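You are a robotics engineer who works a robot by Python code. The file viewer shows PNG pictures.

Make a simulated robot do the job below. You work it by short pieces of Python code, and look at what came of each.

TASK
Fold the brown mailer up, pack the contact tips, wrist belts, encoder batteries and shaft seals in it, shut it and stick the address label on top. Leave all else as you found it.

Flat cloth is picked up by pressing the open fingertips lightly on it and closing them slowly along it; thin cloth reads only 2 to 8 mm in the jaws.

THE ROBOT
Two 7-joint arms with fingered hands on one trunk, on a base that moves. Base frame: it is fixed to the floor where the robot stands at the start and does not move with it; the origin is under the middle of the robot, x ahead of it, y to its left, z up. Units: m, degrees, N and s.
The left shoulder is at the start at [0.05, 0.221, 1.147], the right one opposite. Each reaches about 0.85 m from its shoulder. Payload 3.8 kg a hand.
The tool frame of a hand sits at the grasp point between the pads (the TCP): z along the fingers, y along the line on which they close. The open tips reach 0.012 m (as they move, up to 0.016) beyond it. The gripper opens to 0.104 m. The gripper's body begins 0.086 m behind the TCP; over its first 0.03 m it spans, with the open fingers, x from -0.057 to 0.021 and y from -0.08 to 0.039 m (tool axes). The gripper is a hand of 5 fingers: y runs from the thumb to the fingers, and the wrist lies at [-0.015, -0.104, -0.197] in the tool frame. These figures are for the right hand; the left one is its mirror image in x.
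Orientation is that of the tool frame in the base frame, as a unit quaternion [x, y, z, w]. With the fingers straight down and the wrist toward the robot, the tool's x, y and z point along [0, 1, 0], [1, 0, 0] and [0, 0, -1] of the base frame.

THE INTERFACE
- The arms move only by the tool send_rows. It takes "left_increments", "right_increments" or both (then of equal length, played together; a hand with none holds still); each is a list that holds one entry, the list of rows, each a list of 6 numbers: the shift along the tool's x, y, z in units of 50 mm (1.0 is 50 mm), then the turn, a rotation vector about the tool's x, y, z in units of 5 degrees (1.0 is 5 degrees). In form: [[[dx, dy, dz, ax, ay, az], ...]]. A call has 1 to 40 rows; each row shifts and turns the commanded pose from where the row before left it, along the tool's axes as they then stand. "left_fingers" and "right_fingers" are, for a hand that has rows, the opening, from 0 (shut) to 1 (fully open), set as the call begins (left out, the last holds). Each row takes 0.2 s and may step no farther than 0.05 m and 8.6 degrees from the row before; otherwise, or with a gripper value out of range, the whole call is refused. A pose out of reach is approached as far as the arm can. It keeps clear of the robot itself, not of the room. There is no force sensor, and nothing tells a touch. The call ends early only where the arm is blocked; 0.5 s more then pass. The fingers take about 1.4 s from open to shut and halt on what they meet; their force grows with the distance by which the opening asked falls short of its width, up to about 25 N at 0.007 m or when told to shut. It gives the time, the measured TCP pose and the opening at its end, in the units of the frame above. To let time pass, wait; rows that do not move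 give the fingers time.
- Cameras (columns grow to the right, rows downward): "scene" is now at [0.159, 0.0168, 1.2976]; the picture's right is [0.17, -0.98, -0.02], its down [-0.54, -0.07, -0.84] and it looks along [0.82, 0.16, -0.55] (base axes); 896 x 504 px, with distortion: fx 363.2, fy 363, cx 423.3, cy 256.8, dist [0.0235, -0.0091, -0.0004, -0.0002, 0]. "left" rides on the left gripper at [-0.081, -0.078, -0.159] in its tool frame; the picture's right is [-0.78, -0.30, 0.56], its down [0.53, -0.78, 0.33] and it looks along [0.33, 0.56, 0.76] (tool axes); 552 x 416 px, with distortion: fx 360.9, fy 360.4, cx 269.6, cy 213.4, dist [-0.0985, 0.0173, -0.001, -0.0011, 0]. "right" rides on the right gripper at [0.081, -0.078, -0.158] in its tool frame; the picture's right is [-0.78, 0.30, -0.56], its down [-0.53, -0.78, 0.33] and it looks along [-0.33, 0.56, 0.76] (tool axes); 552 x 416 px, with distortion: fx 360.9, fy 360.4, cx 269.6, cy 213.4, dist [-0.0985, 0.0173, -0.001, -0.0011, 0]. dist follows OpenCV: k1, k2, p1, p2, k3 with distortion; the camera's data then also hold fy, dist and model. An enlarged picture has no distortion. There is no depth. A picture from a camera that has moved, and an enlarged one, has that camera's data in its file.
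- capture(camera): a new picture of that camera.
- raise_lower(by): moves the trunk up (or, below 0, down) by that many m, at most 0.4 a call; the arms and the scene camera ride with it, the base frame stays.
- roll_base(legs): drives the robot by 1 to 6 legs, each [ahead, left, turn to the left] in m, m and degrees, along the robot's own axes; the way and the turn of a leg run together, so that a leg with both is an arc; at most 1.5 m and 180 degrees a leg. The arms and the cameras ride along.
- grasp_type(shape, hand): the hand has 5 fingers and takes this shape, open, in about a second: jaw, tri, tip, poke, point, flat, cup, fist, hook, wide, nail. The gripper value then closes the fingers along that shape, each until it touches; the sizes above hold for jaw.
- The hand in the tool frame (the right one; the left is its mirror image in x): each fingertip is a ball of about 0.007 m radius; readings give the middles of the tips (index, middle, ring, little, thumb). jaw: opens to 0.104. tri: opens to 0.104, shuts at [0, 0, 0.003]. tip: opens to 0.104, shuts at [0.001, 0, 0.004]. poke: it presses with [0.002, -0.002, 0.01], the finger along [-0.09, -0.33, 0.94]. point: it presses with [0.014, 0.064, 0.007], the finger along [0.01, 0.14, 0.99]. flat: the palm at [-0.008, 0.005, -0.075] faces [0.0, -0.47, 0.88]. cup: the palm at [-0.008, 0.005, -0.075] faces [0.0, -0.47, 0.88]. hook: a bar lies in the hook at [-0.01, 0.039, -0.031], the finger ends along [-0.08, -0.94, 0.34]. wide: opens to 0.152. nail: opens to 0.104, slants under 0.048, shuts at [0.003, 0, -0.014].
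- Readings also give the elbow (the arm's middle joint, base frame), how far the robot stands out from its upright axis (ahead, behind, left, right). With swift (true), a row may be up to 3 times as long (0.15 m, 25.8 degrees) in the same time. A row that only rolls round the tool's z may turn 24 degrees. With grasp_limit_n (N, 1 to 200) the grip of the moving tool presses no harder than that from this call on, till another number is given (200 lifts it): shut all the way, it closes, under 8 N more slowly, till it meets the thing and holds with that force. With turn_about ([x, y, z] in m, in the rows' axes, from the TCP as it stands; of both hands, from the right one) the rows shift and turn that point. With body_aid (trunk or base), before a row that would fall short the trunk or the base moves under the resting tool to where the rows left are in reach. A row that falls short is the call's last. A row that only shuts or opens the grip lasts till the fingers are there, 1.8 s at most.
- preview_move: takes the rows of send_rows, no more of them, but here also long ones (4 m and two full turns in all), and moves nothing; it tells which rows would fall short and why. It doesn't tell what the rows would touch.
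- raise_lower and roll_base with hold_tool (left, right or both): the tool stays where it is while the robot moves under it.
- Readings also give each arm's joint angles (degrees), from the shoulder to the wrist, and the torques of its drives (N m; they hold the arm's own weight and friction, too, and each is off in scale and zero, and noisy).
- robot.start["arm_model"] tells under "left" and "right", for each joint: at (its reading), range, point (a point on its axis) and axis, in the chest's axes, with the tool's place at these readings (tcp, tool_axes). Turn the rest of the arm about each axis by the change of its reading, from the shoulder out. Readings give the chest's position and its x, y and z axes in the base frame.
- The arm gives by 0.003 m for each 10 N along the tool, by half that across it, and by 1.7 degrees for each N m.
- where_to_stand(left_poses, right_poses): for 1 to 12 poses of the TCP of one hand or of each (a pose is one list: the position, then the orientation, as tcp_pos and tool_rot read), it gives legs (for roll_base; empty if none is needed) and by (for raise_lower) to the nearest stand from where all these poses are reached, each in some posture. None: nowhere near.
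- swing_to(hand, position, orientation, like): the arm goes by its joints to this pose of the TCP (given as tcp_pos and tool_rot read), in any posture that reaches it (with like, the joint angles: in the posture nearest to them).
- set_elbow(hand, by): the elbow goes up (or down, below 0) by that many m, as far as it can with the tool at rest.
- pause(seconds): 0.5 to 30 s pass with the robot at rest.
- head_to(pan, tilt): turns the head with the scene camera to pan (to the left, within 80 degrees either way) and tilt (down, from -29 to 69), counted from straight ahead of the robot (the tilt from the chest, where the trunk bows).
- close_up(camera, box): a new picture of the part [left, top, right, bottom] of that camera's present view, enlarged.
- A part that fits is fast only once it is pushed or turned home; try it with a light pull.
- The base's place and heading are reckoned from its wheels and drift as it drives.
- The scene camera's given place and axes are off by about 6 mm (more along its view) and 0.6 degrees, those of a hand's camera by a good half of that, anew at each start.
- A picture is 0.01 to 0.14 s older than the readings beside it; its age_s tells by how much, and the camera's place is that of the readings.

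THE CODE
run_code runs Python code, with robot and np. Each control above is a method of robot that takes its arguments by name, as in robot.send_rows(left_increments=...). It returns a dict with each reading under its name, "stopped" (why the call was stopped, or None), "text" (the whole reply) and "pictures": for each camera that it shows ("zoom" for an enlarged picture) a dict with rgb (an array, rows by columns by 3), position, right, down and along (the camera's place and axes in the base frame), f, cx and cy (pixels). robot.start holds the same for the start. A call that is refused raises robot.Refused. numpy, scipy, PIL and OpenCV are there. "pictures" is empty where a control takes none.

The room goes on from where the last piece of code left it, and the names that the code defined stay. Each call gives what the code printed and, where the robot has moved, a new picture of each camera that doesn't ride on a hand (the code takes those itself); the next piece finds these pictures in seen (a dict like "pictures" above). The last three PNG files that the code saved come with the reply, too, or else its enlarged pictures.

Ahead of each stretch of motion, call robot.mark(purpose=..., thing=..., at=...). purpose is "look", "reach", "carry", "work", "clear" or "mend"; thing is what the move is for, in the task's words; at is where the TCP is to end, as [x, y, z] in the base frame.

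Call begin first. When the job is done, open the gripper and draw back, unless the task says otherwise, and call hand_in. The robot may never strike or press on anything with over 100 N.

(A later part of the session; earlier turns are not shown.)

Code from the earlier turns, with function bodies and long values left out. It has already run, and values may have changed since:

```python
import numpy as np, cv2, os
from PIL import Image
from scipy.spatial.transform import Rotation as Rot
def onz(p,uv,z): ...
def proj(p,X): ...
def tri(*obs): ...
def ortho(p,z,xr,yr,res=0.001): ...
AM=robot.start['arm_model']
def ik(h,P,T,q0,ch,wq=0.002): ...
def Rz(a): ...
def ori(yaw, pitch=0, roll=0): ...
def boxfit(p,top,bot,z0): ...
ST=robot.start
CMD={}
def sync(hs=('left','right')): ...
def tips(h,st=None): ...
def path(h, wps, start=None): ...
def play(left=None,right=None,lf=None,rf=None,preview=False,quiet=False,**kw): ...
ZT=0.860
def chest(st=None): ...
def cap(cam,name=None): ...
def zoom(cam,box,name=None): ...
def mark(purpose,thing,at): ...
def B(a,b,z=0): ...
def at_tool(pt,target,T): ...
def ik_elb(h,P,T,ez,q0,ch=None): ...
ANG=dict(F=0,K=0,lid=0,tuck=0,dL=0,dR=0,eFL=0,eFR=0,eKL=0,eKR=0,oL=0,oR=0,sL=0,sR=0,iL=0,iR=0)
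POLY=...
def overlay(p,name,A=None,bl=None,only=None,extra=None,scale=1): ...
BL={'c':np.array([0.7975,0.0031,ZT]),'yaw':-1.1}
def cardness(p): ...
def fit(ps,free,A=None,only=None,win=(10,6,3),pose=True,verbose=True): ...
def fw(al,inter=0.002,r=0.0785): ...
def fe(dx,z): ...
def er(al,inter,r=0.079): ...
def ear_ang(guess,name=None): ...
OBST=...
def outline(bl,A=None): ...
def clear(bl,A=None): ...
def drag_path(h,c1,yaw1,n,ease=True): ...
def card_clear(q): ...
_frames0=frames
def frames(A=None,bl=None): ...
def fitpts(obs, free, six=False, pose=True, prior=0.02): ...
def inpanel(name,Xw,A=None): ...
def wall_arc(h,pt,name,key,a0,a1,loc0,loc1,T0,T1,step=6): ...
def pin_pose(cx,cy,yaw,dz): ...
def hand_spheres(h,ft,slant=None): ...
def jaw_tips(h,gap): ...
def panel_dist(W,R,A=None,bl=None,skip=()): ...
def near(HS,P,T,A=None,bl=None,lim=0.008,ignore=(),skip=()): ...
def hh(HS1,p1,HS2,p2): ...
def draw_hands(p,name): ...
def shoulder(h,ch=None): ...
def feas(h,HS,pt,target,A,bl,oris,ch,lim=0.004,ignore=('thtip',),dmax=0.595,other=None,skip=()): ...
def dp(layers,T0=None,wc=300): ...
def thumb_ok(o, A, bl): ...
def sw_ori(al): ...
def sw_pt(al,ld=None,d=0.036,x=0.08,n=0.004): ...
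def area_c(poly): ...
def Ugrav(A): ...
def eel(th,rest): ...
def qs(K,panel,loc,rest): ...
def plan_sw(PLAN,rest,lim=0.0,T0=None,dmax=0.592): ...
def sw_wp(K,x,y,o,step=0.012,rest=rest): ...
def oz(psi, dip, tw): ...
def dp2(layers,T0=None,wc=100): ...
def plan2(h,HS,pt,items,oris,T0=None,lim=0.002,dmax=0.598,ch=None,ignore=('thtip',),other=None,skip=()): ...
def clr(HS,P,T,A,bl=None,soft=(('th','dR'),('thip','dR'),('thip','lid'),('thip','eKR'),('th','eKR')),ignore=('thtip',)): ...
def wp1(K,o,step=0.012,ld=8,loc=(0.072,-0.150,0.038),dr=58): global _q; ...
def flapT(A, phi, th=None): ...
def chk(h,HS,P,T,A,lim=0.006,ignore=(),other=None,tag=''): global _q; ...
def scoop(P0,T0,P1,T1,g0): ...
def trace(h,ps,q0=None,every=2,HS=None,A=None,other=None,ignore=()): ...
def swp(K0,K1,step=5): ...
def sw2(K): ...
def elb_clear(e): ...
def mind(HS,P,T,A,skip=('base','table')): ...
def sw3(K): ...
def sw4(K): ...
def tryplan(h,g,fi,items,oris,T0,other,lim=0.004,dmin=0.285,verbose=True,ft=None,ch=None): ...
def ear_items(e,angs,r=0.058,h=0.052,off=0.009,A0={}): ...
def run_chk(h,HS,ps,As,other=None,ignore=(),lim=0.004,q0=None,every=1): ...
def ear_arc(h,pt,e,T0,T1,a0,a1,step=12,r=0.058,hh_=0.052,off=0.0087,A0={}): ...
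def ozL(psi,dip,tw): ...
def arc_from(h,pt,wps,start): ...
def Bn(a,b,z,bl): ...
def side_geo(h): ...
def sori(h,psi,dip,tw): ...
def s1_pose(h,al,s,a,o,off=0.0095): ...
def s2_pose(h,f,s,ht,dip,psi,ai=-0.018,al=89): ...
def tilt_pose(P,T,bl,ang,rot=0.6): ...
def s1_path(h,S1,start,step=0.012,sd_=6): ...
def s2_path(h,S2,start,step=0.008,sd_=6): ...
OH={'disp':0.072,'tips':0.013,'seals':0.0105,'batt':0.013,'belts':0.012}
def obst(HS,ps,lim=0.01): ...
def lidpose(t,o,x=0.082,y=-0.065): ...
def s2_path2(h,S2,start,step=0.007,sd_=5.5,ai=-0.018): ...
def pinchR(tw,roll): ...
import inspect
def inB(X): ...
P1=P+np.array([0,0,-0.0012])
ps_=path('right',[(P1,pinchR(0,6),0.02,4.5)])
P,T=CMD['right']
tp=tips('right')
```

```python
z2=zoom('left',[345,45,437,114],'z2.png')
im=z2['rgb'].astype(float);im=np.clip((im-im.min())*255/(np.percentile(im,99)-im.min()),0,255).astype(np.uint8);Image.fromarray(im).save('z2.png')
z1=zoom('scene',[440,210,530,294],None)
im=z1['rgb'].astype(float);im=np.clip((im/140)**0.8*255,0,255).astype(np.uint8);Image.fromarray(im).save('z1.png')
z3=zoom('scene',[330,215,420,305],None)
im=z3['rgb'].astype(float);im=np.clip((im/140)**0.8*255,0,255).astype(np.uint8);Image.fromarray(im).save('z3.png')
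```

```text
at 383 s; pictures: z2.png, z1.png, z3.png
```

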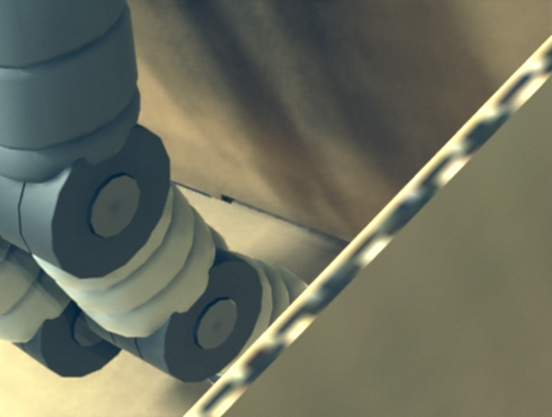

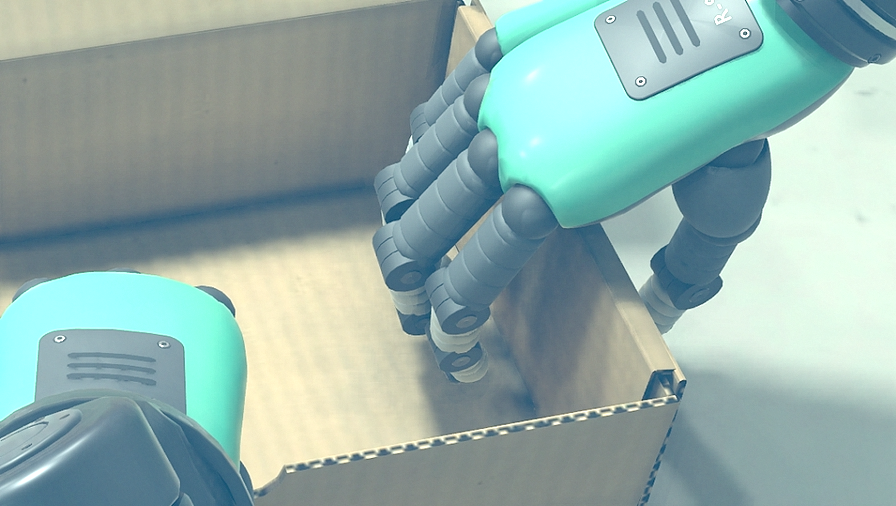

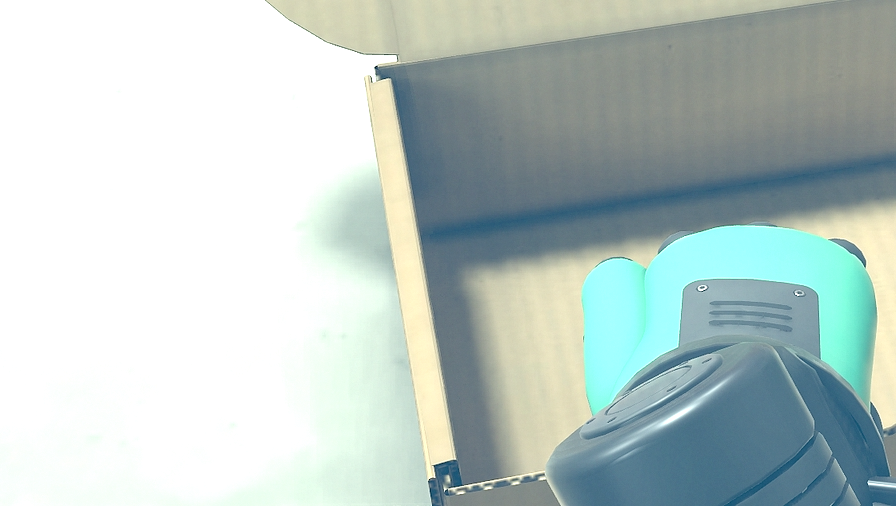

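```python
ANG.update(sR=90,iR=90,oR=90)
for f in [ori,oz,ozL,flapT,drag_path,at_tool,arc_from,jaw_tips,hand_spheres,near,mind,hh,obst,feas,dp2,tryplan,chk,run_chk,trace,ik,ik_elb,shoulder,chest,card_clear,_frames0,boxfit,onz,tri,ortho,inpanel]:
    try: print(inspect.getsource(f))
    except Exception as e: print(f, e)
print(ANG,BL);print(POLY);print(OBST,OH)
```

```text
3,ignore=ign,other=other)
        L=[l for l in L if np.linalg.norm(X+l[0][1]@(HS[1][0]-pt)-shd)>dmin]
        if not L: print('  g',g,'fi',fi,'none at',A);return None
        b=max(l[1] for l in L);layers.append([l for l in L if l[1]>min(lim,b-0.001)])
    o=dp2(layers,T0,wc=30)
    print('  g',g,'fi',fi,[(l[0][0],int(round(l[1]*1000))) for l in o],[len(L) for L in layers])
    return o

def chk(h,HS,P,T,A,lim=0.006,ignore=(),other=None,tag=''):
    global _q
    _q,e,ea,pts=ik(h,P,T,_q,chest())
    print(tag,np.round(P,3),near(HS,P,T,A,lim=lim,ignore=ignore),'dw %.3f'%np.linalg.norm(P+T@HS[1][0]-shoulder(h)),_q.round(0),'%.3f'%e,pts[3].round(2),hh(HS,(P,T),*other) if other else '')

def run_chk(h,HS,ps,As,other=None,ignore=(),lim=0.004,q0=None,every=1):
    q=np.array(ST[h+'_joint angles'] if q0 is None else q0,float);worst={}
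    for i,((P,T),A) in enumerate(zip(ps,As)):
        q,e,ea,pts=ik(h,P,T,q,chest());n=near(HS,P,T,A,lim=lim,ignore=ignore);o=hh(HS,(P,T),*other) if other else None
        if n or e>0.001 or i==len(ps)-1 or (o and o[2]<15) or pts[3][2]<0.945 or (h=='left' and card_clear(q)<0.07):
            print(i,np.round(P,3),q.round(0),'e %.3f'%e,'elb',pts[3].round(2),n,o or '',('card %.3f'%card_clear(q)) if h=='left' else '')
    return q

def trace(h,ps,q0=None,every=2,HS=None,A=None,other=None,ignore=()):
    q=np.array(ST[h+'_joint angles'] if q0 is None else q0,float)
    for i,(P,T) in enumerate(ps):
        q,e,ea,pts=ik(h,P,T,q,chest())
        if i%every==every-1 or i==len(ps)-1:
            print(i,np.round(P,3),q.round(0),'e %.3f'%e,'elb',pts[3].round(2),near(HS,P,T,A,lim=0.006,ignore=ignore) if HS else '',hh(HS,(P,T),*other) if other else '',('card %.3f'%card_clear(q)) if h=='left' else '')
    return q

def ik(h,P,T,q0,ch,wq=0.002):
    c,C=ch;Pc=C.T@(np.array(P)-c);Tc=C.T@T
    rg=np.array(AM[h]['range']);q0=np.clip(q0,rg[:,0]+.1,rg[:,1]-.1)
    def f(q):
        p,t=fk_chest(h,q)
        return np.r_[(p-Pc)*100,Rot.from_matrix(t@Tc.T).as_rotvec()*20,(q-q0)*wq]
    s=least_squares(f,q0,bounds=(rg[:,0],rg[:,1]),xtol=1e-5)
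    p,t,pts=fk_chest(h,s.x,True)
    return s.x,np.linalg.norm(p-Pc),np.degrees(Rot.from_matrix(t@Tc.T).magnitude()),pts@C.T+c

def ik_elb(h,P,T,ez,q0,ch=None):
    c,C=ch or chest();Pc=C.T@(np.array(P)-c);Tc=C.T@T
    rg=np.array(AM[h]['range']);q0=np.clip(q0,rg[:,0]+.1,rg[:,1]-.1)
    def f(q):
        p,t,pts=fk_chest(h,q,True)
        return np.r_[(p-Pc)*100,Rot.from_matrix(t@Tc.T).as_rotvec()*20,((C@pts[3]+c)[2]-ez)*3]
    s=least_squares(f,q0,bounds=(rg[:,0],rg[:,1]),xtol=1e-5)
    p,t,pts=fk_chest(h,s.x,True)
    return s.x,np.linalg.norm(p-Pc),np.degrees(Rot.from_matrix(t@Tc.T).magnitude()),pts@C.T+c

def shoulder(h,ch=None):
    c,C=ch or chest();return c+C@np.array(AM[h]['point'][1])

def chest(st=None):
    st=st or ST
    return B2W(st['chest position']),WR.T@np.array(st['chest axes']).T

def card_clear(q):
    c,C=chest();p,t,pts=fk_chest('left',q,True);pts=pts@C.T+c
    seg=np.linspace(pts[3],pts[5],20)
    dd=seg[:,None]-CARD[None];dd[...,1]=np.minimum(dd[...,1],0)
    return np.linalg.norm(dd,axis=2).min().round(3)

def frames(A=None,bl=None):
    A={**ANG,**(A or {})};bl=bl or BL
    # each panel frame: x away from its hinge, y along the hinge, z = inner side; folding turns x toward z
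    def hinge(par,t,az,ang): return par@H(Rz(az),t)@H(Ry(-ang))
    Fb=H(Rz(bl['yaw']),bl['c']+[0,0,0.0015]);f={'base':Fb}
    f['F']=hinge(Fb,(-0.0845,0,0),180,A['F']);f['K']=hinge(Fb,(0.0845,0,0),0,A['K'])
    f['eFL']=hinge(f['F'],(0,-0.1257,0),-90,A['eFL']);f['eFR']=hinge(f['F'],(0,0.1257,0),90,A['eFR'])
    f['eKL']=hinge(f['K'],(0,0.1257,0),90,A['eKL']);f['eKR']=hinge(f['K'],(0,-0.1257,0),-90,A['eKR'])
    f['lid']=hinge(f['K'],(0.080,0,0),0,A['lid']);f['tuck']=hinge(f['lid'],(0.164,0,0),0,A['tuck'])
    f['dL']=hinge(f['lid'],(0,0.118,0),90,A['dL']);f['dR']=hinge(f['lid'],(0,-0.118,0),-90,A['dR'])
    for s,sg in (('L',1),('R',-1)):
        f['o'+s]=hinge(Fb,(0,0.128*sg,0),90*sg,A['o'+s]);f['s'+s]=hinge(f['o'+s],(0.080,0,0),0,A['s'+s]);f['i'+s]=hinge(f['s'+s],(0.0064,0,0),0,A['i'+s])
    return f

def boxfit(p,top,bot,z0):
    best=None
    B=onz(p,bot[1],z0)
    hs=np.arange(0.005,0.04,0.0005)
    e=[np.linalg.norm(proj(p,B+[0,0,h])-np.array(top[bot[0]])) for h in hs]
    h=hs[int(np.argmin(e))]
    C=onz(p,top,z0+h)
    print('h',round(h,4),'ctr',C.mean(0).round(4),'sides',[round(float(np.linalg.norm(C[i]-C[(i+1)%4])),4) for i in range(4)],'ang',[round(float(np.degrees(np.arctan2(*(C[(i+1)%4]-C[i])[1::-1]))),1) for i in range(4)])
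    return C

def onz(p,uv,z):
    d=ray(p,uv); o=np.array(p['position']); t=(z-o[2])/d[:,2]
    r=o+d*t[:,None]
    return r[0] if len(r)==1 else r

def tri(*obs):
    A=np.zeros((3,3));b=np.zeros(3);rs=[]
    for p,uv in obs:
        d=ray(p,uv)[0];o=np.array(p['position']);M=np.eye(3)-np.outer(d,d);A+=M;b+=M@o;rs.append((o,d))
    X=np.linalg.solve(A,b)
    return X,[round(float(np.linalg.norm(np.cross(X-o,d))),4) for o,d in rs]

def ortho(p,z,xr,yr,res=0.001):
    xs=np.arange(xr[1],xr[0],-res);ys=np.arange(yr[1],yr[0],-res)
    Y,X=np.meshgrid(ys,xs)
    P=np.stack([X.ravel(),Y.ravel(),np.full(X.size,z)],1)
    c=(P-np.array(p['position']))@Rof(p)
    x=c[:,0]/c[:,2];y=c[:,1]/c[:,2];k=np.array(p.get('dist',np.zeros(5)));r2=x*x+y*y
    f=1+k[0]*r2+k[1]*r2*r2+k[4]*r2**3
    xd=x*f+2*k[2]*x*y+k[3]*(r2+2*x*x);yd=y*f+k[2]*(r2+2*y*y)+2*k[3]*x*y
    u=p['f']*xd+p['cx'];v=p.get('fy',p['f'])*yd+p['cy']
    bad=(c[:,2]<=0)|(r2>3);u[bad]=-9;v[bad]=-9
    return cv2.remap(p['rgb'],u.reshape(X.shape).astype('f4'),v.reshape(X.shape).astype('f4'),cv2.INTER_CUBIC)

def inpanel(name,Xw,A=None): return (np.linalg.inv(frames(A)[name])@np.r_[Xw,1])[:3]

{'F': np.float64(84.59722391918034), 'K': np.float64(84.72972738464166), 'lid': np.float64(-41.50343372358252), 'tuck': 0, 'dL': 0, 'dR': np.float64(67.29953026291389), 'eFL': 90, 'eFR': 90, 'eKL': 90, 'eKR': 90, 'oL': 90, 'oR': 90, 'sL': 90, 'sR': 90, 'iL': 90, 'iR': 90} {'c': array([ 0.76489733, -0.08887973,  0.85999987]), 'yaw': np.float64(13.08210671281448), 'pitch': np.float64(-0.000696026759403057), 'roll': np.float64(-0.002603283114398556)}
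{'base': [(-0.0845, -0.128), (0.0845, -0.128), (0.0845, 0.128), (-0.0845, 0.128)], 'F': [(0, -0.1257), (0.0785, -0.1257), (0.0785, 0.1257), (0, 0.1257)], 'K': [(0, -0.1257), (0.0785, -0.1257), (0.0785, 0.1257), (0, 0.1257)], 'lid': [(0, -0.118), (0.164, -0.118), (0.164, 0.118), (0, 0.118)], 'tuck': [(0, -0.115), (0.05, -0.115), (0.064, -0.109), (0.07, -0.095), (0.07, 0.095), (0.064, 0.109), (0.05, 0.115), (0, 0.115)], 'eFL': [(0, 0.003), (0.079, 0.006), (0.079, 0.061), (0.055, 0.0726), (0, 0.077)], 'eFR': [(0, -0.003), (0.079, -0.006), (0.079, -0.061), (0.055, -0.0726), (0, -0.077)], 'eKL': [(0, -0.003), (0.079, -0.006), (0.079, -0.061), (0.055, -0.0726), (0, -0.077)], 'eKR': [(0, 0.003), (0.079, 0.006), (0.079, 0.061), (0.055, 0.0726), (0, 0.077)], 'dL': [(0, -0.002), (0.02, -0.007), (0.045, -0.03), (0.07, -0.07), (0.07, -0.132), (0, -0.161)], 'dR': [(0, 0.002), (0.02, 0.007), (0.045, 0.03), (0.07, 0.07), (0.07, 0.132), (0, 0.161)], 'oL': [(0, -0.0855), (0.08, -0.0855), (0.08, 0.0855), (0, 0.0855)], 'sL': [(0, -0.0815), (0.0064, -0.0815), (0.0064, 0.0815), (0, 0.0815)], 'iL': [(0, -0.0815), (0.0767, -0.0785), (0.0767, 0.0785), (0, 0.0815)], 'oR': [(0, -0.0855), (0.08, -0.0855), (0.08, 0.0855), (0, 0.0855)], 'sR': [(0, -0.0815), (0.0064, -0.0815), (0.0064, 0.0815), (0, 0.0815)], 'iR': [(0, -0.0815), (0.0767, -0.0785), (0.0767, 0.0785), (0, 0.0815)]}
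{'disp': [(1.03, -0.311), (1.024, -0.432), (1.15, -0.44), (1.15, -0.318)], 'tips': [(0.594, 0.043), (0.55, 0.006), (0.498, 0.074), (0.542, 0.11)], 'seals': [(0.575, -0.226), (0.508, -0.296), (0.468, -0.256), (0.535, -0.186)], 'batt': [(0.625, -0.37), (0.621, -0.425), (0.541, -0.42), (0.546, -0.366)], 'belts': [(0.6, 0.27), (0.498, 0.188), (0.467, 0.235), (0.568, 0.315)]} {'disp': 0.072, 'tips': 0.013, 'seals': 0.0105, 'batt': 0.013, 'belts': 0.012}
at 383 s; pictures: none, as the robot has not moved
```

```python
ps=cap('scene')
def post(h,P,T,q0=None):
    out=[]
    for ez in (0.98,1.04,1.10,1.16):
        q,e,ea,pts=ik_elb(h,np.array(P),T,ez,np.array(q0 if q0 is not None else ST[h+'_joint angles'],float))
        rg=np.array(AM[h]['range']);m=np.minimum(q-rg[:,0],rg[:,1]-q).min()
        print('   ',q.round(0),'e %.3f %.1f'%(e,ea),'m %.0f'%m,'elb',pts[3].round(2),card_clear(q) if h=='left' else '')
for nm,h,P,y in (('tips','left',(0.546,0.058,0.871),-50),('tips','left',(0.546,0.058,0.871),-140),('belts','left',(0.533,0.252,0.871),-53),('boxL','left',B(0,0.042,0.015),-77),('batt','right',(0.583,-0.395,0.871),87),('seals','right',(0.521,-0.241,0.871),135),('boxR','right',B(0,-0.042,0.015),103)):
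    print(nm,y);post(h,P,ori(y))
z1=zoom('scene',[480,330,680,450],'z1.png')
z2=zoom('scene',[170,330,390,450],'z2.png')
```

```text
tips -50
    [-17.   1.  -3. 128.  26. -83. -44.] e 0.000 0.0 m 16 elb [0.17 0.16 0.99] 0.326
    [ -9.  39. -20. 128.  39. -63. -14.] e 0.000 0.0 m 16 elb [0.22 0.33 1.04] 0.323
    [  5.  56. -39. 128.  42. -51.   3.] e 0.000 0.0 m 16 elb [0.27 0.39 1.1 ] 0.311
    [ 34.  66. -70. 128.  40. -41.  19.] e 0.000 0.0 m 16 elb [0.32 0.42 1.16] 0.303
tips -140
    [  18.   20.  -25.   99.   63. -115. -100.] e 0.000 0.0 m 0 elb [0.34 0.25 1.01] 0.291
    [  24.   30.  -35.   99.   74. -106.  -96.] e 0.000 0.0 m 9 elb [0.36 0.29 1.04] 0.274
    [ 40.  42. -59.  99.  90. -90. -94.] e 0.000 0.0 m 25 elb [0.4  0.34 1.1 ] 0.255
    [ 60.  47. -84.  99. 103. -76. -95.] e 0.000 0.0 m 39 elb [0.43 0.35 1.16] 0.249
belts -53
    [  -5.   -5.   37.  119.   39. -106.  -78.] e 0.000 0.0 m 9 elb [0.23 0.15 0.98] 0.2
    [ 112.   98. -147.  119.   99.  -29.  -48.] e 0.000 0.0 m 0 elb [0.22 0.45 1.24] 0.2
    [ 112.   98. -147.  119.   99.  -29.  -48.] e 0.000 0.0 m 0 elb [0.22 0.45 1.24] 0.2
    [ 112.   98. -147.  119.   99.  -29.  -48.] e 0.000 0.0 m 0 elb [0.22 0.45 1.24] 0.2
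boxL -77
    [ 36.  -6.  -9.  65.  33. -83. -65.] e 0.000 0.0 m 17 elb [0.42 0.12 1.05] 0.344
    [ 36.  -6.  -9.  65.  33. -83. -65.] e 0.000 0.0 m 17 elb [0.42 0.12 1.05] 0.344
    [ 51.  18. -55.  65.  74. -62. -49.] e 0.000 0.0 m 41 elb [0.47 0.23 1.1 ] 0.281
    [ 67.  24. -85.  65.  99. -48. -48.] e 0.000 0.0 m 47 elb [0.49 0.25 1.16] 0.269
batt 87
    [   8.   15.   24.   95. -130.  115.   85.] e 0.000 0.0 m 0 elb [ 0.3  -0.37  1.  ] 
    [   2.   35.    9.   95. -107.   98.   94.] e 0.000 0.0 m 17 elb [ 0.27 -0.46  1.04] 
    [  1.  54.  -6.  95. -90.  82.  97.] e 0.000 0.0 m 33 elb [ 0.27 -0.52  1.1 ] 
    [  9.  68. -25.  95. -75.  69.  95.] e 0.000 0.0 m 46 elb [ 0.28 -0.55  1.16] 
seals 135
    [   9.   27.  -16.  106. -114.  115.   79.] e 0.000 0.0 m 0 elb [ 0.3  -0.41  1.02] 
    [  12.   36.  -23.  106. -106.  107.   82.] e 0.000 0.0 m 8 elb [ 0.31 -0.44  1.04] 
    [ 26.  51. -45. 106. -91.  91.  84.] e 0.000 0.0 m 24 elb [ 0.34 -0.5   1.1 ] 
    [ 48.  59. -73. 106. -79.  78.  83.] e 0.000 0.0 m 37 elb [ 0.37 -0.52  1.16] 
boxR 103
    [  55.   -4.   -3.   34. -144.   92.   82.] e 0.000 0.1 m 19 elb [ 0.49 -0.26  1.12] 
    [  55.   -4.   -3.   33. -144.   92.   82.] e 0.000 0.1 m 19 elb [ 0.49 -0.26  1.12] 
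    [  55.   -4.   -3.   33. -144.   92.   82.] e 0.000 0.0 m 19 elb [ 0.49 -0.26  1.12] 
    [ 67.  11. -71.  33. -77.  75.  88.] e 0.000 0.0 m 31 elb [ 0.51 -0.31  1.16]
at 383 s; pictures: z1.png, z2.png
```

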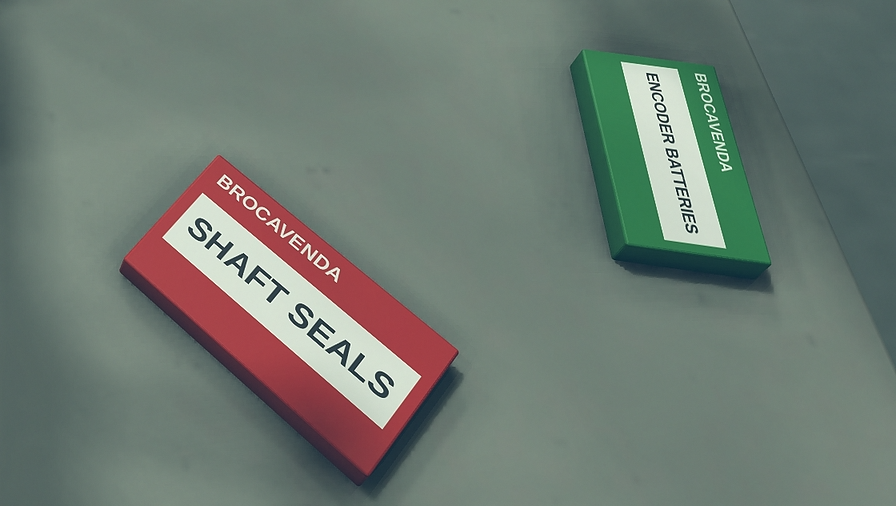

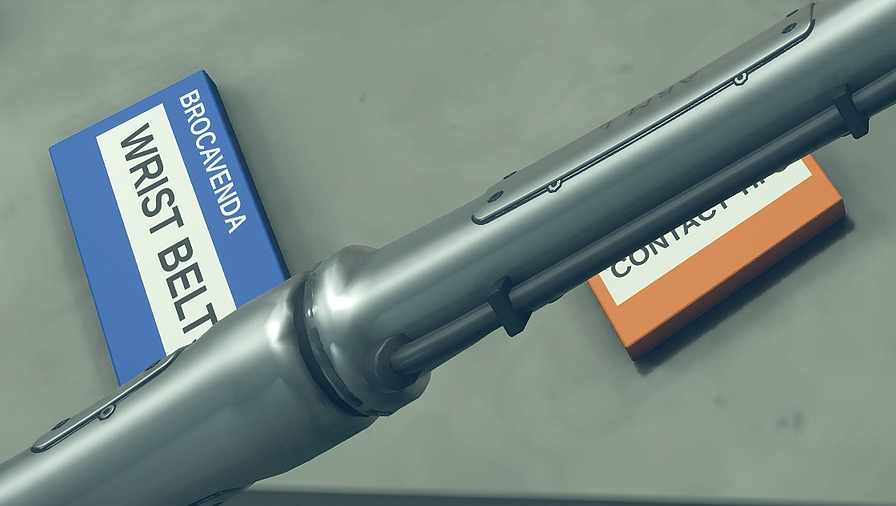

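```python
def rect(p,uv,h):
    C=onz(p,uv,ZT+h);print('ctr',C.mean(0).round(4),'sides',[round(float(np.linalg.norm(C[i]-C[(i+1)%len(C)])),4) for i in range(len(C))],'ang',[round(float(np.degrees(np.arctan2(*(C[(i+1)%len(C)]-C[i])[1::-1]))),1) for i in range(len(C))]);return C
Cs=rect(z1,[(219,155),(459,350),(364,477),(123,261)],0.010)
Cb=rect(z1,[(582,50),(714,65),(771,264),(625,248)],0.0125)
print(onz(z2,[(49,146),(202,69)],ZT+0.0115),onz(z2,[(626,347),(843,199)],ZT+0.013))
```

```text
ctr [ 0.5233 -0.2405  0.87  ] sides [0.0996, 0.0593, 0.0989, 0.0586] ang [-134.8, 134.4, 44.8, -44.9]
ctr [ 0.5829 -0.3961  0.8725] sides [0.0501, 0.0801, 0.0505, 0.0809] ang [-96.3, 172.4, 84.6, -7.9]
[[0.57098982 0.31303031 0.8715    ]
 [0.60507862 0.267483   0.8715    ]] [[0.50002485 0.0756593  0.873     ]
 [0.55585184 0.00540403 0.873     ]]
at 383 s; pictures: none, as the robot has not moved
```

```python
def grip_pose(h,c,yaw,z,off=0.004):
    T=ori(yaw);o=off if h=='right' else -off
    return np.array([c[0],c[1],z])+T[:,0]*o,T
def bez(pts,T0,T1,n,t0=0,t1=1,rv=None):
    pts=[np.array(p,float) for p in pts];out=[]
    if rv is None: rv=Rot.from_matrix(T0.T@T1).as_rotvec()
    for i in range(1,n+1):
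        s=i/n;q=list(pts)
        while len(q)>1: q=[a+(b-a)*s for a,b in zip(q,q[1:])]
        u=np.clip((s-t0)/(t1-t0),0,1);out.append((q[0],T0@Rot.from_rotvec(rv*u).as_matrix()))
    return out
def steps(h,ps):
    q=[CMD[h]]+list(ps);return round(max(np.linalg.norm(a[0]-b[0]) for a,b in zip(q,q[1:])),3),round(max(np.degrees(Rot.from_matrix(a[1].T@b[1]).magnitude()) for a,b in zip(q,q[1:])),1)
sync()
GT=grip_pose('left',(0.549,0.0573),-141.5,0.871);GB=grip_pose('right',(0.583,-0.396),83.2,0.871)
P0,T0=CMD['left']
pl=[(P0,T0),(P0+[0,0,0.003],T0)]+path('left',[(P0+[-0.005,0,0.055],T0,0.028)],start=(P0+[0,0,0.003],T0))
pl+=bez([pl[-1][0],pl[-1][0]+[-0.02,0.02,0.035],GT[0]+[0,0,0.10],GT[0]+[0,0,0.045]],T0,GT[1],18)
P0,T0=CMD['right']
pr=path('right',[(P0+[0,0,0.085],T0,0.022)])
pr+=bez([pr[-1][0],pr[-1][0]+[-0.02,-0.04,0.035],GB[0]+[0,0,0.11],GB[0]+[0,0,0.045]],T0,GB[1],10)
print(steps('left',pl),steps('right',pr))
JL=lambda g:hand_spheres('left',jaw_tips('left',g));JR=lambda g:hand_spheres('right',jaw_tips('right',g))
trace('left',pl,HS=JL(0.072),every=2);trace('right',pr,HS=JR(0.068),every=2)
play(left=pl,right=pr,preview=True)
```

```text
(np.float64(0.026), np.float64(7.8)) (np.float64(0.038), np.float64(2.1))
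1 [ 0.672 -0.08   0.916] [ 27.  16. -58. 108. -13. -83.  58.] e 0.000 elb [0.37 0.21 1.02] {}  card 0.326
3 [ 0.667 -0.08   0.968] [ 29.  14. -56. 114. -10. -91.  54.] e 0.000 elb [0.39 0.21 1.03] {}  card 0.324
5 [ 0.658 -0.07   0.977] [ 30.  23. -54. 120.   3. -83.  43.] e 0.000 elb [0.39 0.25 1.04] {}  card 0.304
7 [ 0.644 -0.054  0.982] [ 31.  32. -51. 124.  19. -74.  30.] e 0.000 elb [0.38 0.29 1.06] {}  card 0.294
9 [ 0.627 -0.035  0.982] [ 32.  41. -49. 126.  36. -66.  14.] e 0.000 elb [0.37 0.33 1.08] {}  card 0.296
11 [ 0.609 -0.013  0.979] [ 33.  48. -47. 126.  55. -60.  -6.] e 0.000 elb [0.37 0.36 1.1 ] {}  card 0.298
13 [0.59  0.009 0.972] [ 33.  52. -46. 123.  73. -61. -29.] e 0.000 elb [0.36 0.38 1.12] {}  card 0.291
15 [0.573 0.029 0.962] [ 34.  53. -46. 119.  85. -67. -49.] e 0.000 elb [0.36 0.38 1.12] {}  card 0.280
17 [0.559 0.045 0.949] [ 36.  52. -48. 115.  92. -76. -65.] e 0.000 elb [0.37 0.37 1.12] {}  card 0.268
19 [0.55  0.056 0.933] [ 38.  48. -51. 109.  94. -86. -79.] e 0.000 elb [0.38 0.36 1.12] {}  card 0.261
21 [0.547 0.06  0.916] [ 42.  43. -56. 103.  93. -95. -91.] e 0.000 elb [0.4  0.34 1.11] {}  card 0.259
1 [ 0.782 -0.214  0.929] [ 62.  27. -55.  53. -86.  81.  89.] e 0.000 elb [ 0.48 -0.39  1.15] {}  
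3 [ 0.782 -0.214  0.971] [ 64.  29. -54.  58. -85.  84.  94.] e 0.000 elb [ 0.48 -0.4   1.17] {}  
5 [ 0.753 -0.248  0.985] [ 60.  39. -52.  70. -83.  84. 101.] e 0.000 elb [ 0.45 -0.45  1.16] {}  
7 [ 0.702 -0.295  0.986] [ 52.  53. -49.  85. -79.  81. 105.] e 0.000 elb [ 0.4  -0.5   1.17] {}  
9 [ 0.645 -0.343  0.974] [ 42.  67. -46.  96. -72.  75. 105.] e 0.000 elb [ 0.34 -0.54  1.19] {}  
11 [ 0.598 -0.38   0.95 ] [ 34.  80. -47. 102. -65.  66. 100.] e 0.000 elb [ 0.29 -0.57  1.22] {}  
13 [ 0.579 -0.396  0.916] [ 29.  83. -49. 102. -62.  59.  97.] e 0.000 elb [ 0.28 -0.57  1.23] {}  
every row is in reach
left fingertips at the last pose, as now bent (base frame): [[1.078, -0.305, 0.911], [1.064, -0.295, 0.912], [1.05, -0.286, 0.917], [1.043, -0.272, 0.928], [1.064, -0.31, 0.912]]
right fingertips at the last pose, as now bent (base frame): [[1.002, 0.115, 0.912], [0.985, 0.115, 0.912], [0.968, 0.115, 0.916], [0.953, 0.114, 0.927], [0.999, 0.179, 0.912]]
at 383 s; pictures: scene
```

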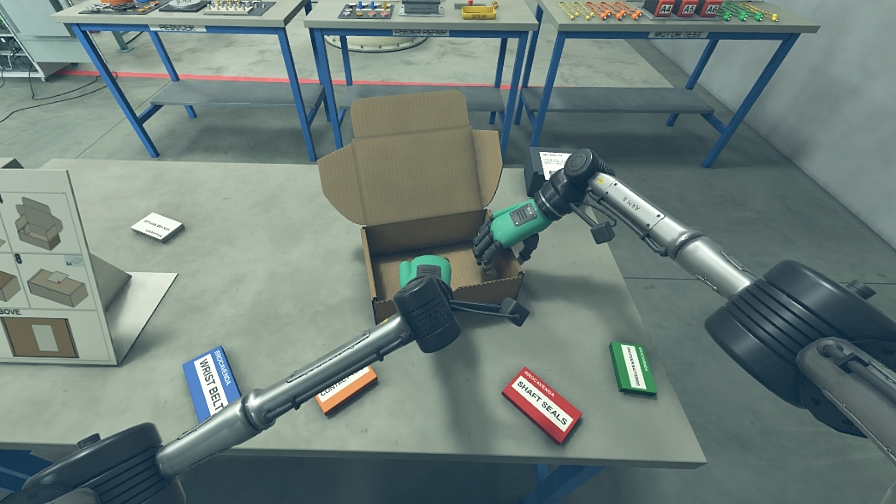

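```python
mark('reach','contact tips',pl[-1][0])
pl2=[pl[0]]+pl
pr2=[CMD['right']]*0+pr
play(left=pl2,right=pr2,lf=0.072/0.104,rf=0.068/0.104,grasp_limit_n=10)
cl=cap('left');cr=cap('right');ps=cap('scene')
def draw(p,C,z,name,scale=1.5,tp=None):
    im=cv2.resize(p['rgb'],None,fx=scale,fy=scale,interpolation=cv2.INTER_CUBIC)
    Q=np.c_[np.array(C)[:,:2],np.full(len(C),z)];uv=(proj(p,Q)+0.5)*scale-0.5
    cv2.polylines(im,[np.round(uv*8).astype(np.int32)],True,(255,0,255),1,cv2.LINE_AA,3)
    Image.fromarray(im).save(name)
def rc(c,yaw,L,W): return np.array([np.array([c[0],c[1],0])+Rz(yaw)@[sx*L/2,sy*W/2,0] for sx,sy in((1,1),(1,-1),(-1,-1),(-1,1))])
draw(cl,rc((0.549,0.0573),-51.5,0.088,0.054),ZT+0.013,'a.png');draw(cr,rc((0.583,-0.396),-6.8,0.08,0.049),ZT+0.0125,'b.png')
```

```text
left [0.546  0.0607 0.9152] err mm [-0.5  0.2 -0.8] 0.3deg gap 0.0715 q [ 43  44 -57 103  94 -94 -91] elb [0.4  0.34 1.11]
right [ 0.5811 -0.3961  0.915 ] err mm [ 2.1 -0.6 -1. ] 0.6deg gap 0.0671 q [ 27  82 -47 101 -62  60  97] elb [ 0.28 -0.57  1.23]
at 388 s; pictures: scene, a.png, b.png
```

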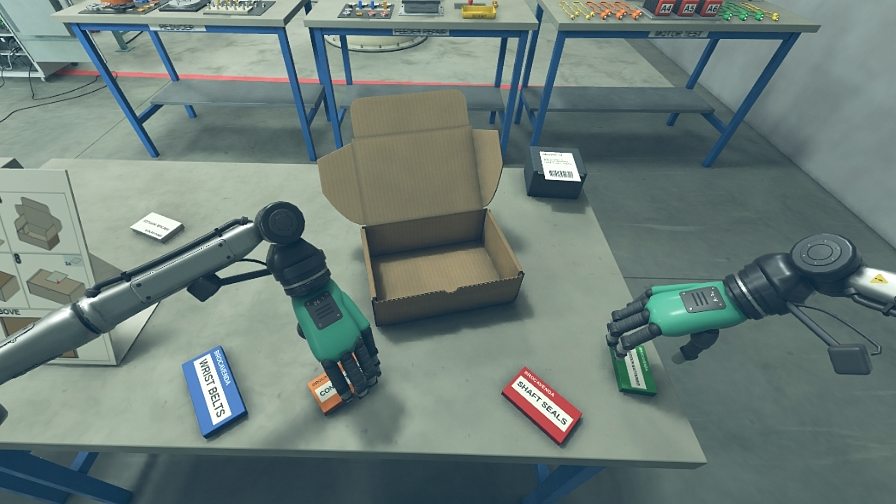

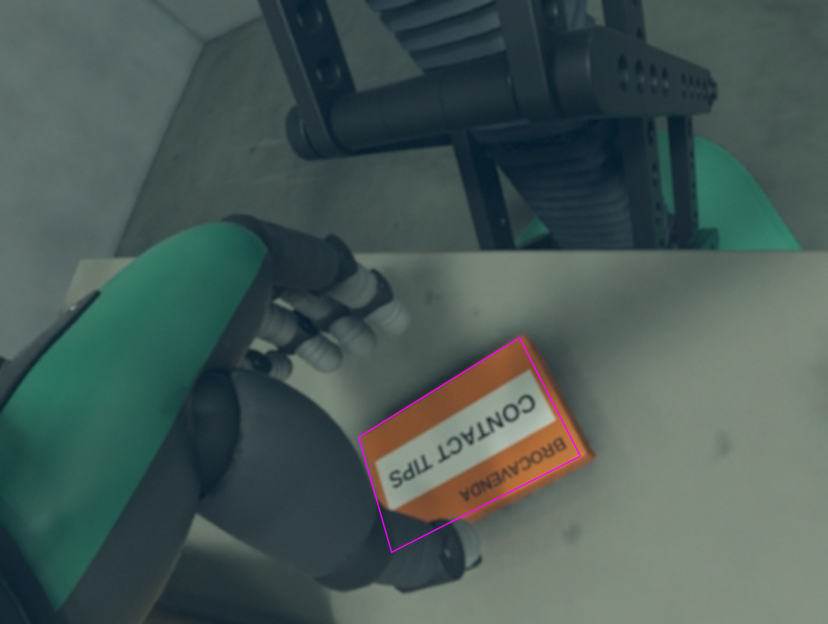

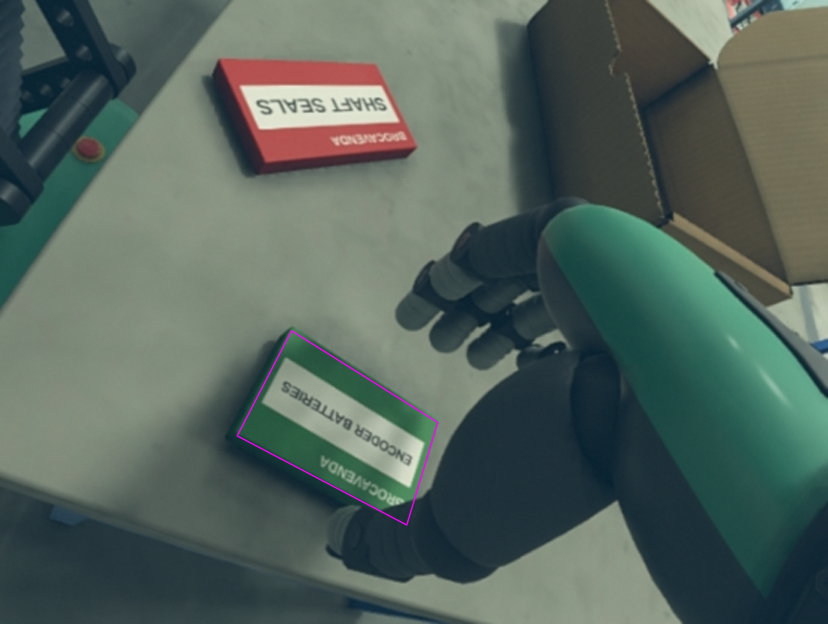

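```python
zb=zoom('scene',[340,195,560,335],'a.png')
zl=zoom('scene',[300,80,520,235],'b.png')
overlay(zb,'c.png',only=['F','K','sL','sR','iR','lid','base'])
```

```text
at 388 s; pictures: a.png, b.png, c.png
```

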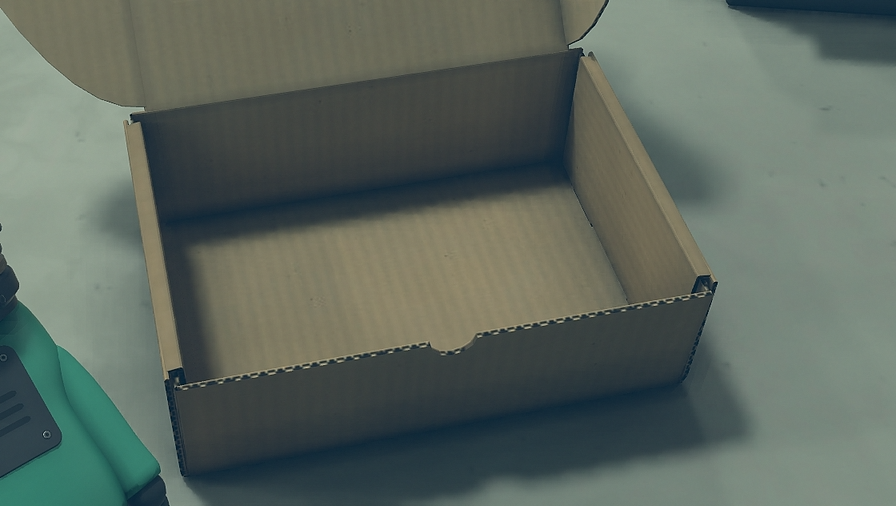

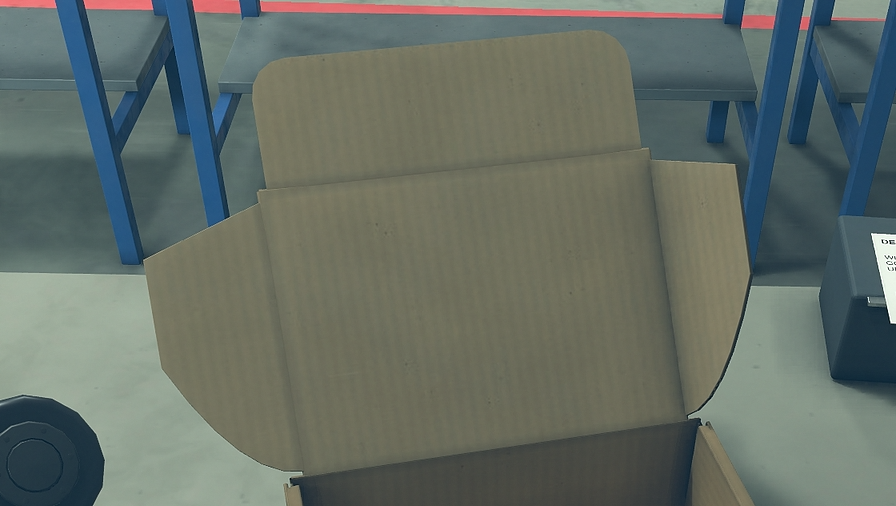

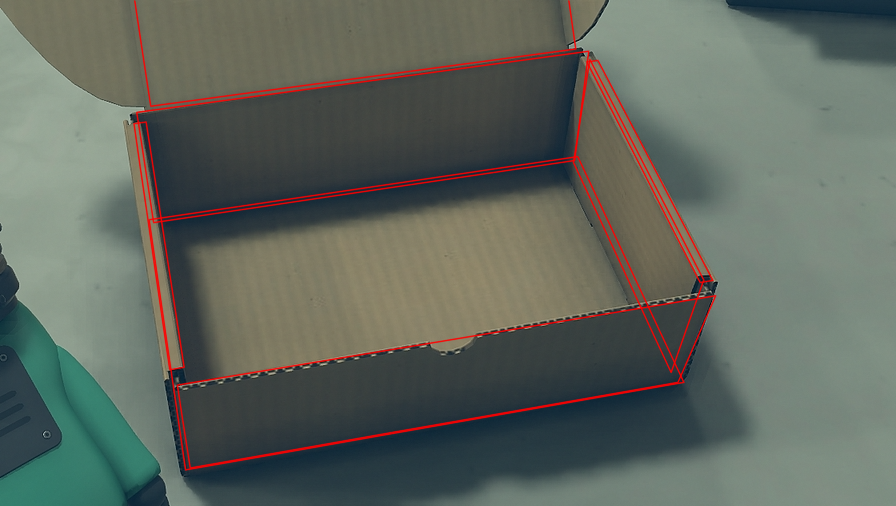

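```python
obs=[(zb,'F',0.0785,-0.1257,(176,386),0),(zb,'F',0.0785,0.1257,(712,293),0),(zb,'K',0.0785,0.1257,(131,114),0),(zb,'K',0.0785,-0.1257,(583,49),0),
(zb,'base',-0.0855,0.1295,(182,476),-0.0015),(zb,'base',-0.0855,-0.1295,(685,380),-0.0015),
(zl,'lid',0.164,0.118,(258,191)),(zl,'lid',0.164,-0.118,(650,149)),
(zl,'dL',0.07,-0.132,(144,260)),(zl,'dL',0.07,-0.07,(161,368)),(zl,'dR',0.07,0.132,(735,164)),(zl,'dR',0.07,0.07,(751,271)),
(zl,'tuck',0.07,0.095,(284,58)),(zl,'tuck',0.07,-0.095,(592,30))]
fitpts(obs,['F','K','lid','dL','dR','tuck'])
print('foot R',inB(onz(zb,[(592,226),(628,300),(572,186)],ZT+0.003)).round(4))
print('top R in',inB(onz(zb,[(581,57),(696,276)],ZT+0.083)).round(4),'out',inB(onz(zb,[(592,53),(717,282)],ZT+0.083)).round(4))
print('top L in',inB(onz(zb,[(140,123),(183,368)],ZT+0.083)).round(4),'out',inB(onz(zb,[(124,122),(165,379)],ZT+0.083)).round(4))
print('notch',[inpanel('F',x).round(4) for x in onz(zb,[(429,344),(477,335)],ZT+0.08)])
overlay(zl,'b.png');overlay(zb,'c.png',only=['F','K','sL','sR','iR','lid','base'])
```

```text
c [ 0.766  -0.0871  0.86  ] ypr [13.8 -0.  -0. ] {'F': 85.1, 'K': 86.0, 'lid': -41.6, 'dL': 0.8, 'dR': 67.2, 'tuck': 8.3} res [0.8 1.4 1.2 1.3 0.6 2.7 0.7 0.4 0.4 0.6 1.1 2.6 5.  8.3]
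foot R [[ 0.0255 -0.1197  0.003 ]
 [-0.0303 -0.1201  0.003 ]
 [ 0.0582 -0.1191  0.003 ]]
top R in [[ 0.0793 -0.1208  0.083 ]
 [-0.083  -0.1202  0.083 ]] out [[ 0.0813 -0.1279  0.083 ]
 [-0.0886 -0.1283  0.083 ]]
top L in [[ 0.0777  0.1222  0.083 ]
 [-0.0843  0.1216  0.083 ]] out [[ 0.0803  0.1303  0.083 ]
 [-0.0885  0.1301  0.083 ]]
notch [array([ 0.0789, -0.0118, -0.0013]), array([ 0.0789,  0.0108, -0.001 ])]
at 388 s; pictures: b.png, c.png
```

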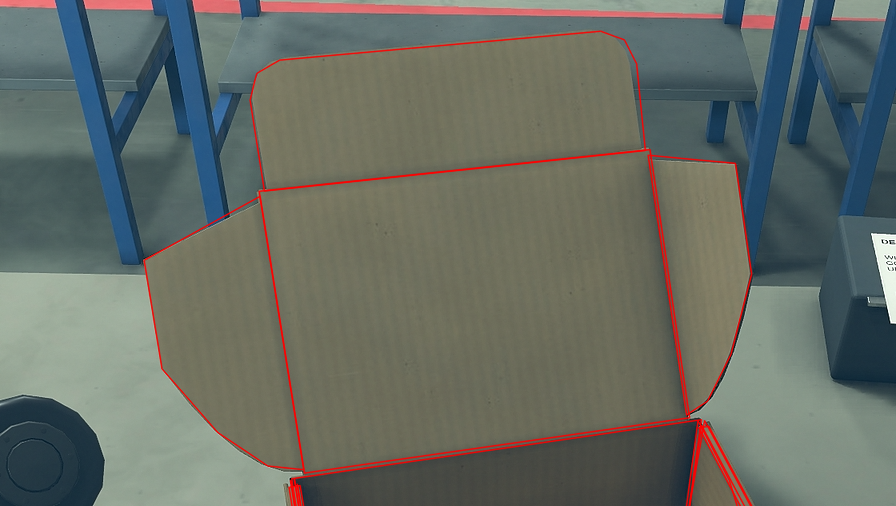

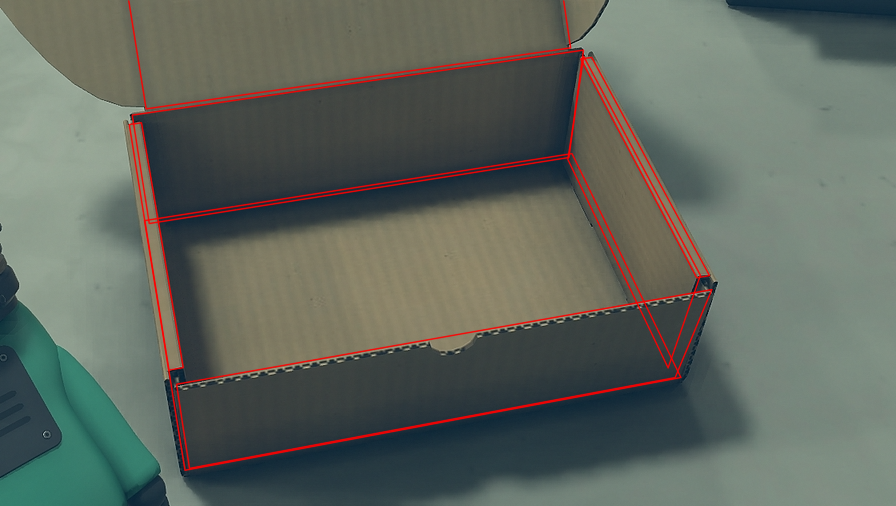

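```python
ANG['tuck']=0;YB=BL['yaw'];Rb=Rz(YB)
GT=grip_pose('left',(0.550,0.0585),-141.5,0.8715);GB=grip_pose('right',(0.5825,-0.396),83.2,0.8715)
mark('reach','contact tips',GT[0])
def down(h,G): return path(h,[(G[0]+[0,0,0.012],G[1],0.018),(G[0],G[1],0.007)])
play(left=down('left',GT),right=down('right',GB),quiet=True)
print(tips('left')[:,2].round(4),tips('right')[:,2].round(4))
play(left=[GT],right=[GB],lf=0,rf=0,grasp_limit_n=10)
print(np.round(ST['left_fingertips'],4),np.round(ST['right_fingertips'],4))
cl=cap('left','a.png');cr=cap('right','b.png')
```

```text
[0.8663 0.8672 0.8691 0.8833 0.8679] [0.8671 0.8675 0.8704 0.8831 0.8681]
left [0.5467 0.0611 0.8733] err mm [-0.8 -0.5  1.8] 0.3deg gap 0.053 q [ 40  42 -59  98  91 -91 -95] elb [0.4  0.34 1.1 ]
right [ 0.5786 -0.3963  0.8711] err mm [ 0.  -0.8 -0.4] 0.6deg gap 0.0476 q [ 25  78 -49  96 -64  58  94] elb [ 0.29 -0.56  1.21]
[[-0.0059  0.0333  0.0044]
 [ 0.011   0.0318  0.0042]
 [ 0.0274  0.0322  0.    ]
 [ 0.0432  0.0431 -0.0118]
 [ 0.     -0.0355  0.0027]] [[ 0.0061  0.027   0.004 ]
 [-0.0108  0.0262  0.0027]
 [-0.0279  0.0247  0.    ]
 [-0.0427  0.0425 -0.013 ]
 [ 0.     -0.0376  0.0034]]
at 391 s; pictures: scene, a.png, b.png
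```

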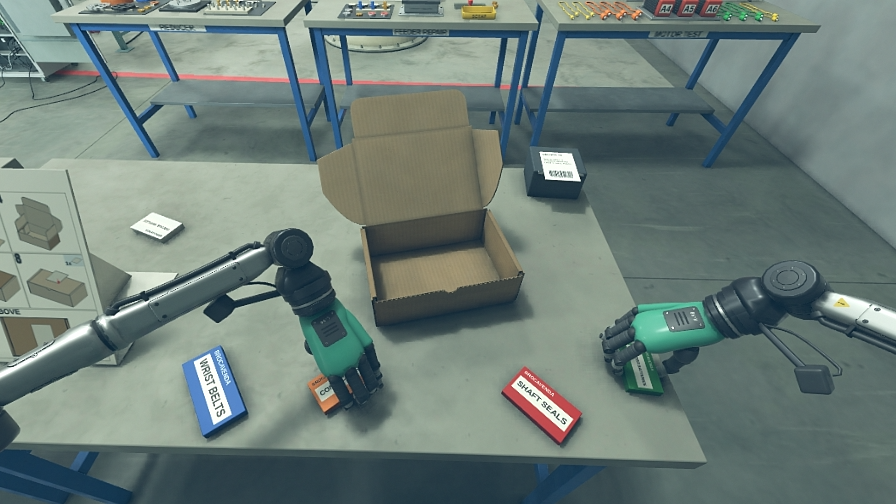

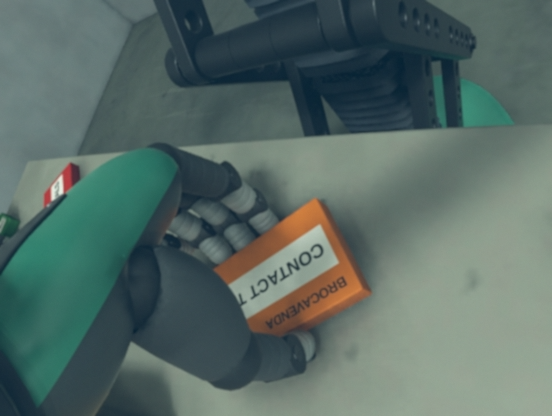

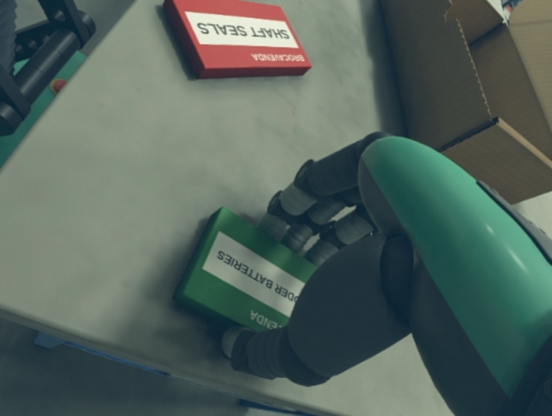

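```python
def item_clear(ps,c_t,L,W,Hh,A=None):
    # item box in the tool frame: centre c_t, long side along tool x
    g=np.array([[x,y,z] for x in np.linspace(-L/2,L/2,7) for y in np.linspace(-W/2,W/2,4) for z in(-Hh/2,Hh/2)])+c_t;best=(9,)
    for i,(P,T) in enumerate(ps):
        d=panel_dist(P+g@T.T,np.zeros(len(g)),A,None,('base','table'))
        for k,v in d.items():
            if k not in('base','table') and v.min()<best[0]: best=(round(float(v.min()),4),k,i)
    return best
def carry(h,P1,T1,ztop=1.0,n=12,drop=0.075):
    P0,T0=CMD[h];P1=np.array(P1)
    ps=path(h,[(P0+[0,0,0.012],T0,0.012)])
    a=ps[-1][0];b=P1+[0,0,drop]
    ps+=bez([a,[a[0],a[1],ztop+0.01],[b[0],b[1],ztop+0.035],b],T0,T1,n,0.05,0.9)
    ps+=path(h,[(P1+[0,0,0.012],T1,0.025),(P1,T1,0.006)],start=ps[-1])
    return ps
PT=grip_pose('left',B(-0.002,0.045),YB-90,0.8758)
pl=carry('left',PT[0],PT[1],n=12)
print(steps('left',pl),item_clear(pl,[0.004,-0.001,0.005],0.09,0.055,0.014))
trace('left',pl,HS=JL(0.066),every=2)
```

```text
(np.float64(0.03), np.float64(6.4)) (0.0215, 'oL', 4)
1 [0.551 0.06  0.913] [ 43.  44. -56. 103.  94. -93. -89.] e 0.000 elb [0.4  0.34 1.11] {}  card 0.256
3 [0.579 0.045 0.959] [ 46.  43. -52. 104.  96. -91. -76.] e 0.000 elb [0.41 0.34 1.12] {}  card 0.258
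5 [0.623 0.022 0.988] [ 50.  39. -51.  99.  94. -88. -65.] e 0.000 elb [0.43 0.32 1.13] {}  card 0.258
7 [ 0.673 -0.005  1.   ] [ 54.  33. -51.  91.  89. -83. -55.] e 0.000 elb [0.46 0.3  1.13] {}  card 0.260
9 [ 0.718 -0.028  0.994] [ 57.  27. -52.  83.  83. -77. -46.] e 0.000 elb [0.47 0.27 1.13] {}  card 0.266
11 [ 0.745 -0.043  0.97 ] [ 56.  24. -54.  79.  76. -70. -37.] e 0.000 elb [0.47 0.26 1.13] {}  card 0.271
13 [ 0.749 -0.045  0.93 ] [ 54.  23. -55.  74.  75. -66. -41.] e 0.000 elb [0.47 0.25 1.11] {}  card 0.272
15 [ 0.749 -0.045  0.888] [ 51.  21. -56.  70.  75. -62. -45.] e 0.000 elb [0.46 0.24 1.1 ] {}  card 0.274
17 [ 0.749 -0.045  0.876] [ 51.  20. -56.  68.  75. -61. -47.] e 0.000 elb [0.46 0.24 1.1 ] {'f0tip-base': 2, 'f1tip-base': 2, 'f2tip-base': 6, 'thtip-base': 2, 'f0tip-table': 5, 'f1tip-table': 5, 'thtip-table': 5}  card 0.275
at 391 s; pictures: none, as the robot has not moved
```

```python
mark('carry','contact tips',PT[0])
play(left=pl)
cl=cap('left','a.png');print(tips('left')[:,2].round(4))
```

```text
left [ 0.7483 -0.0454  0.8737] err mm [-1.2 -0.5 -2.1] 0.4deg gap 0.0498 q [ 51  20 -57  68  75 -61 -47] elb [0.46 0.24 1.1 ]
[0.8694 0.8703 0.8735 0.8857 0.8712]
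at 395 s; pictures: scene, a.png
```

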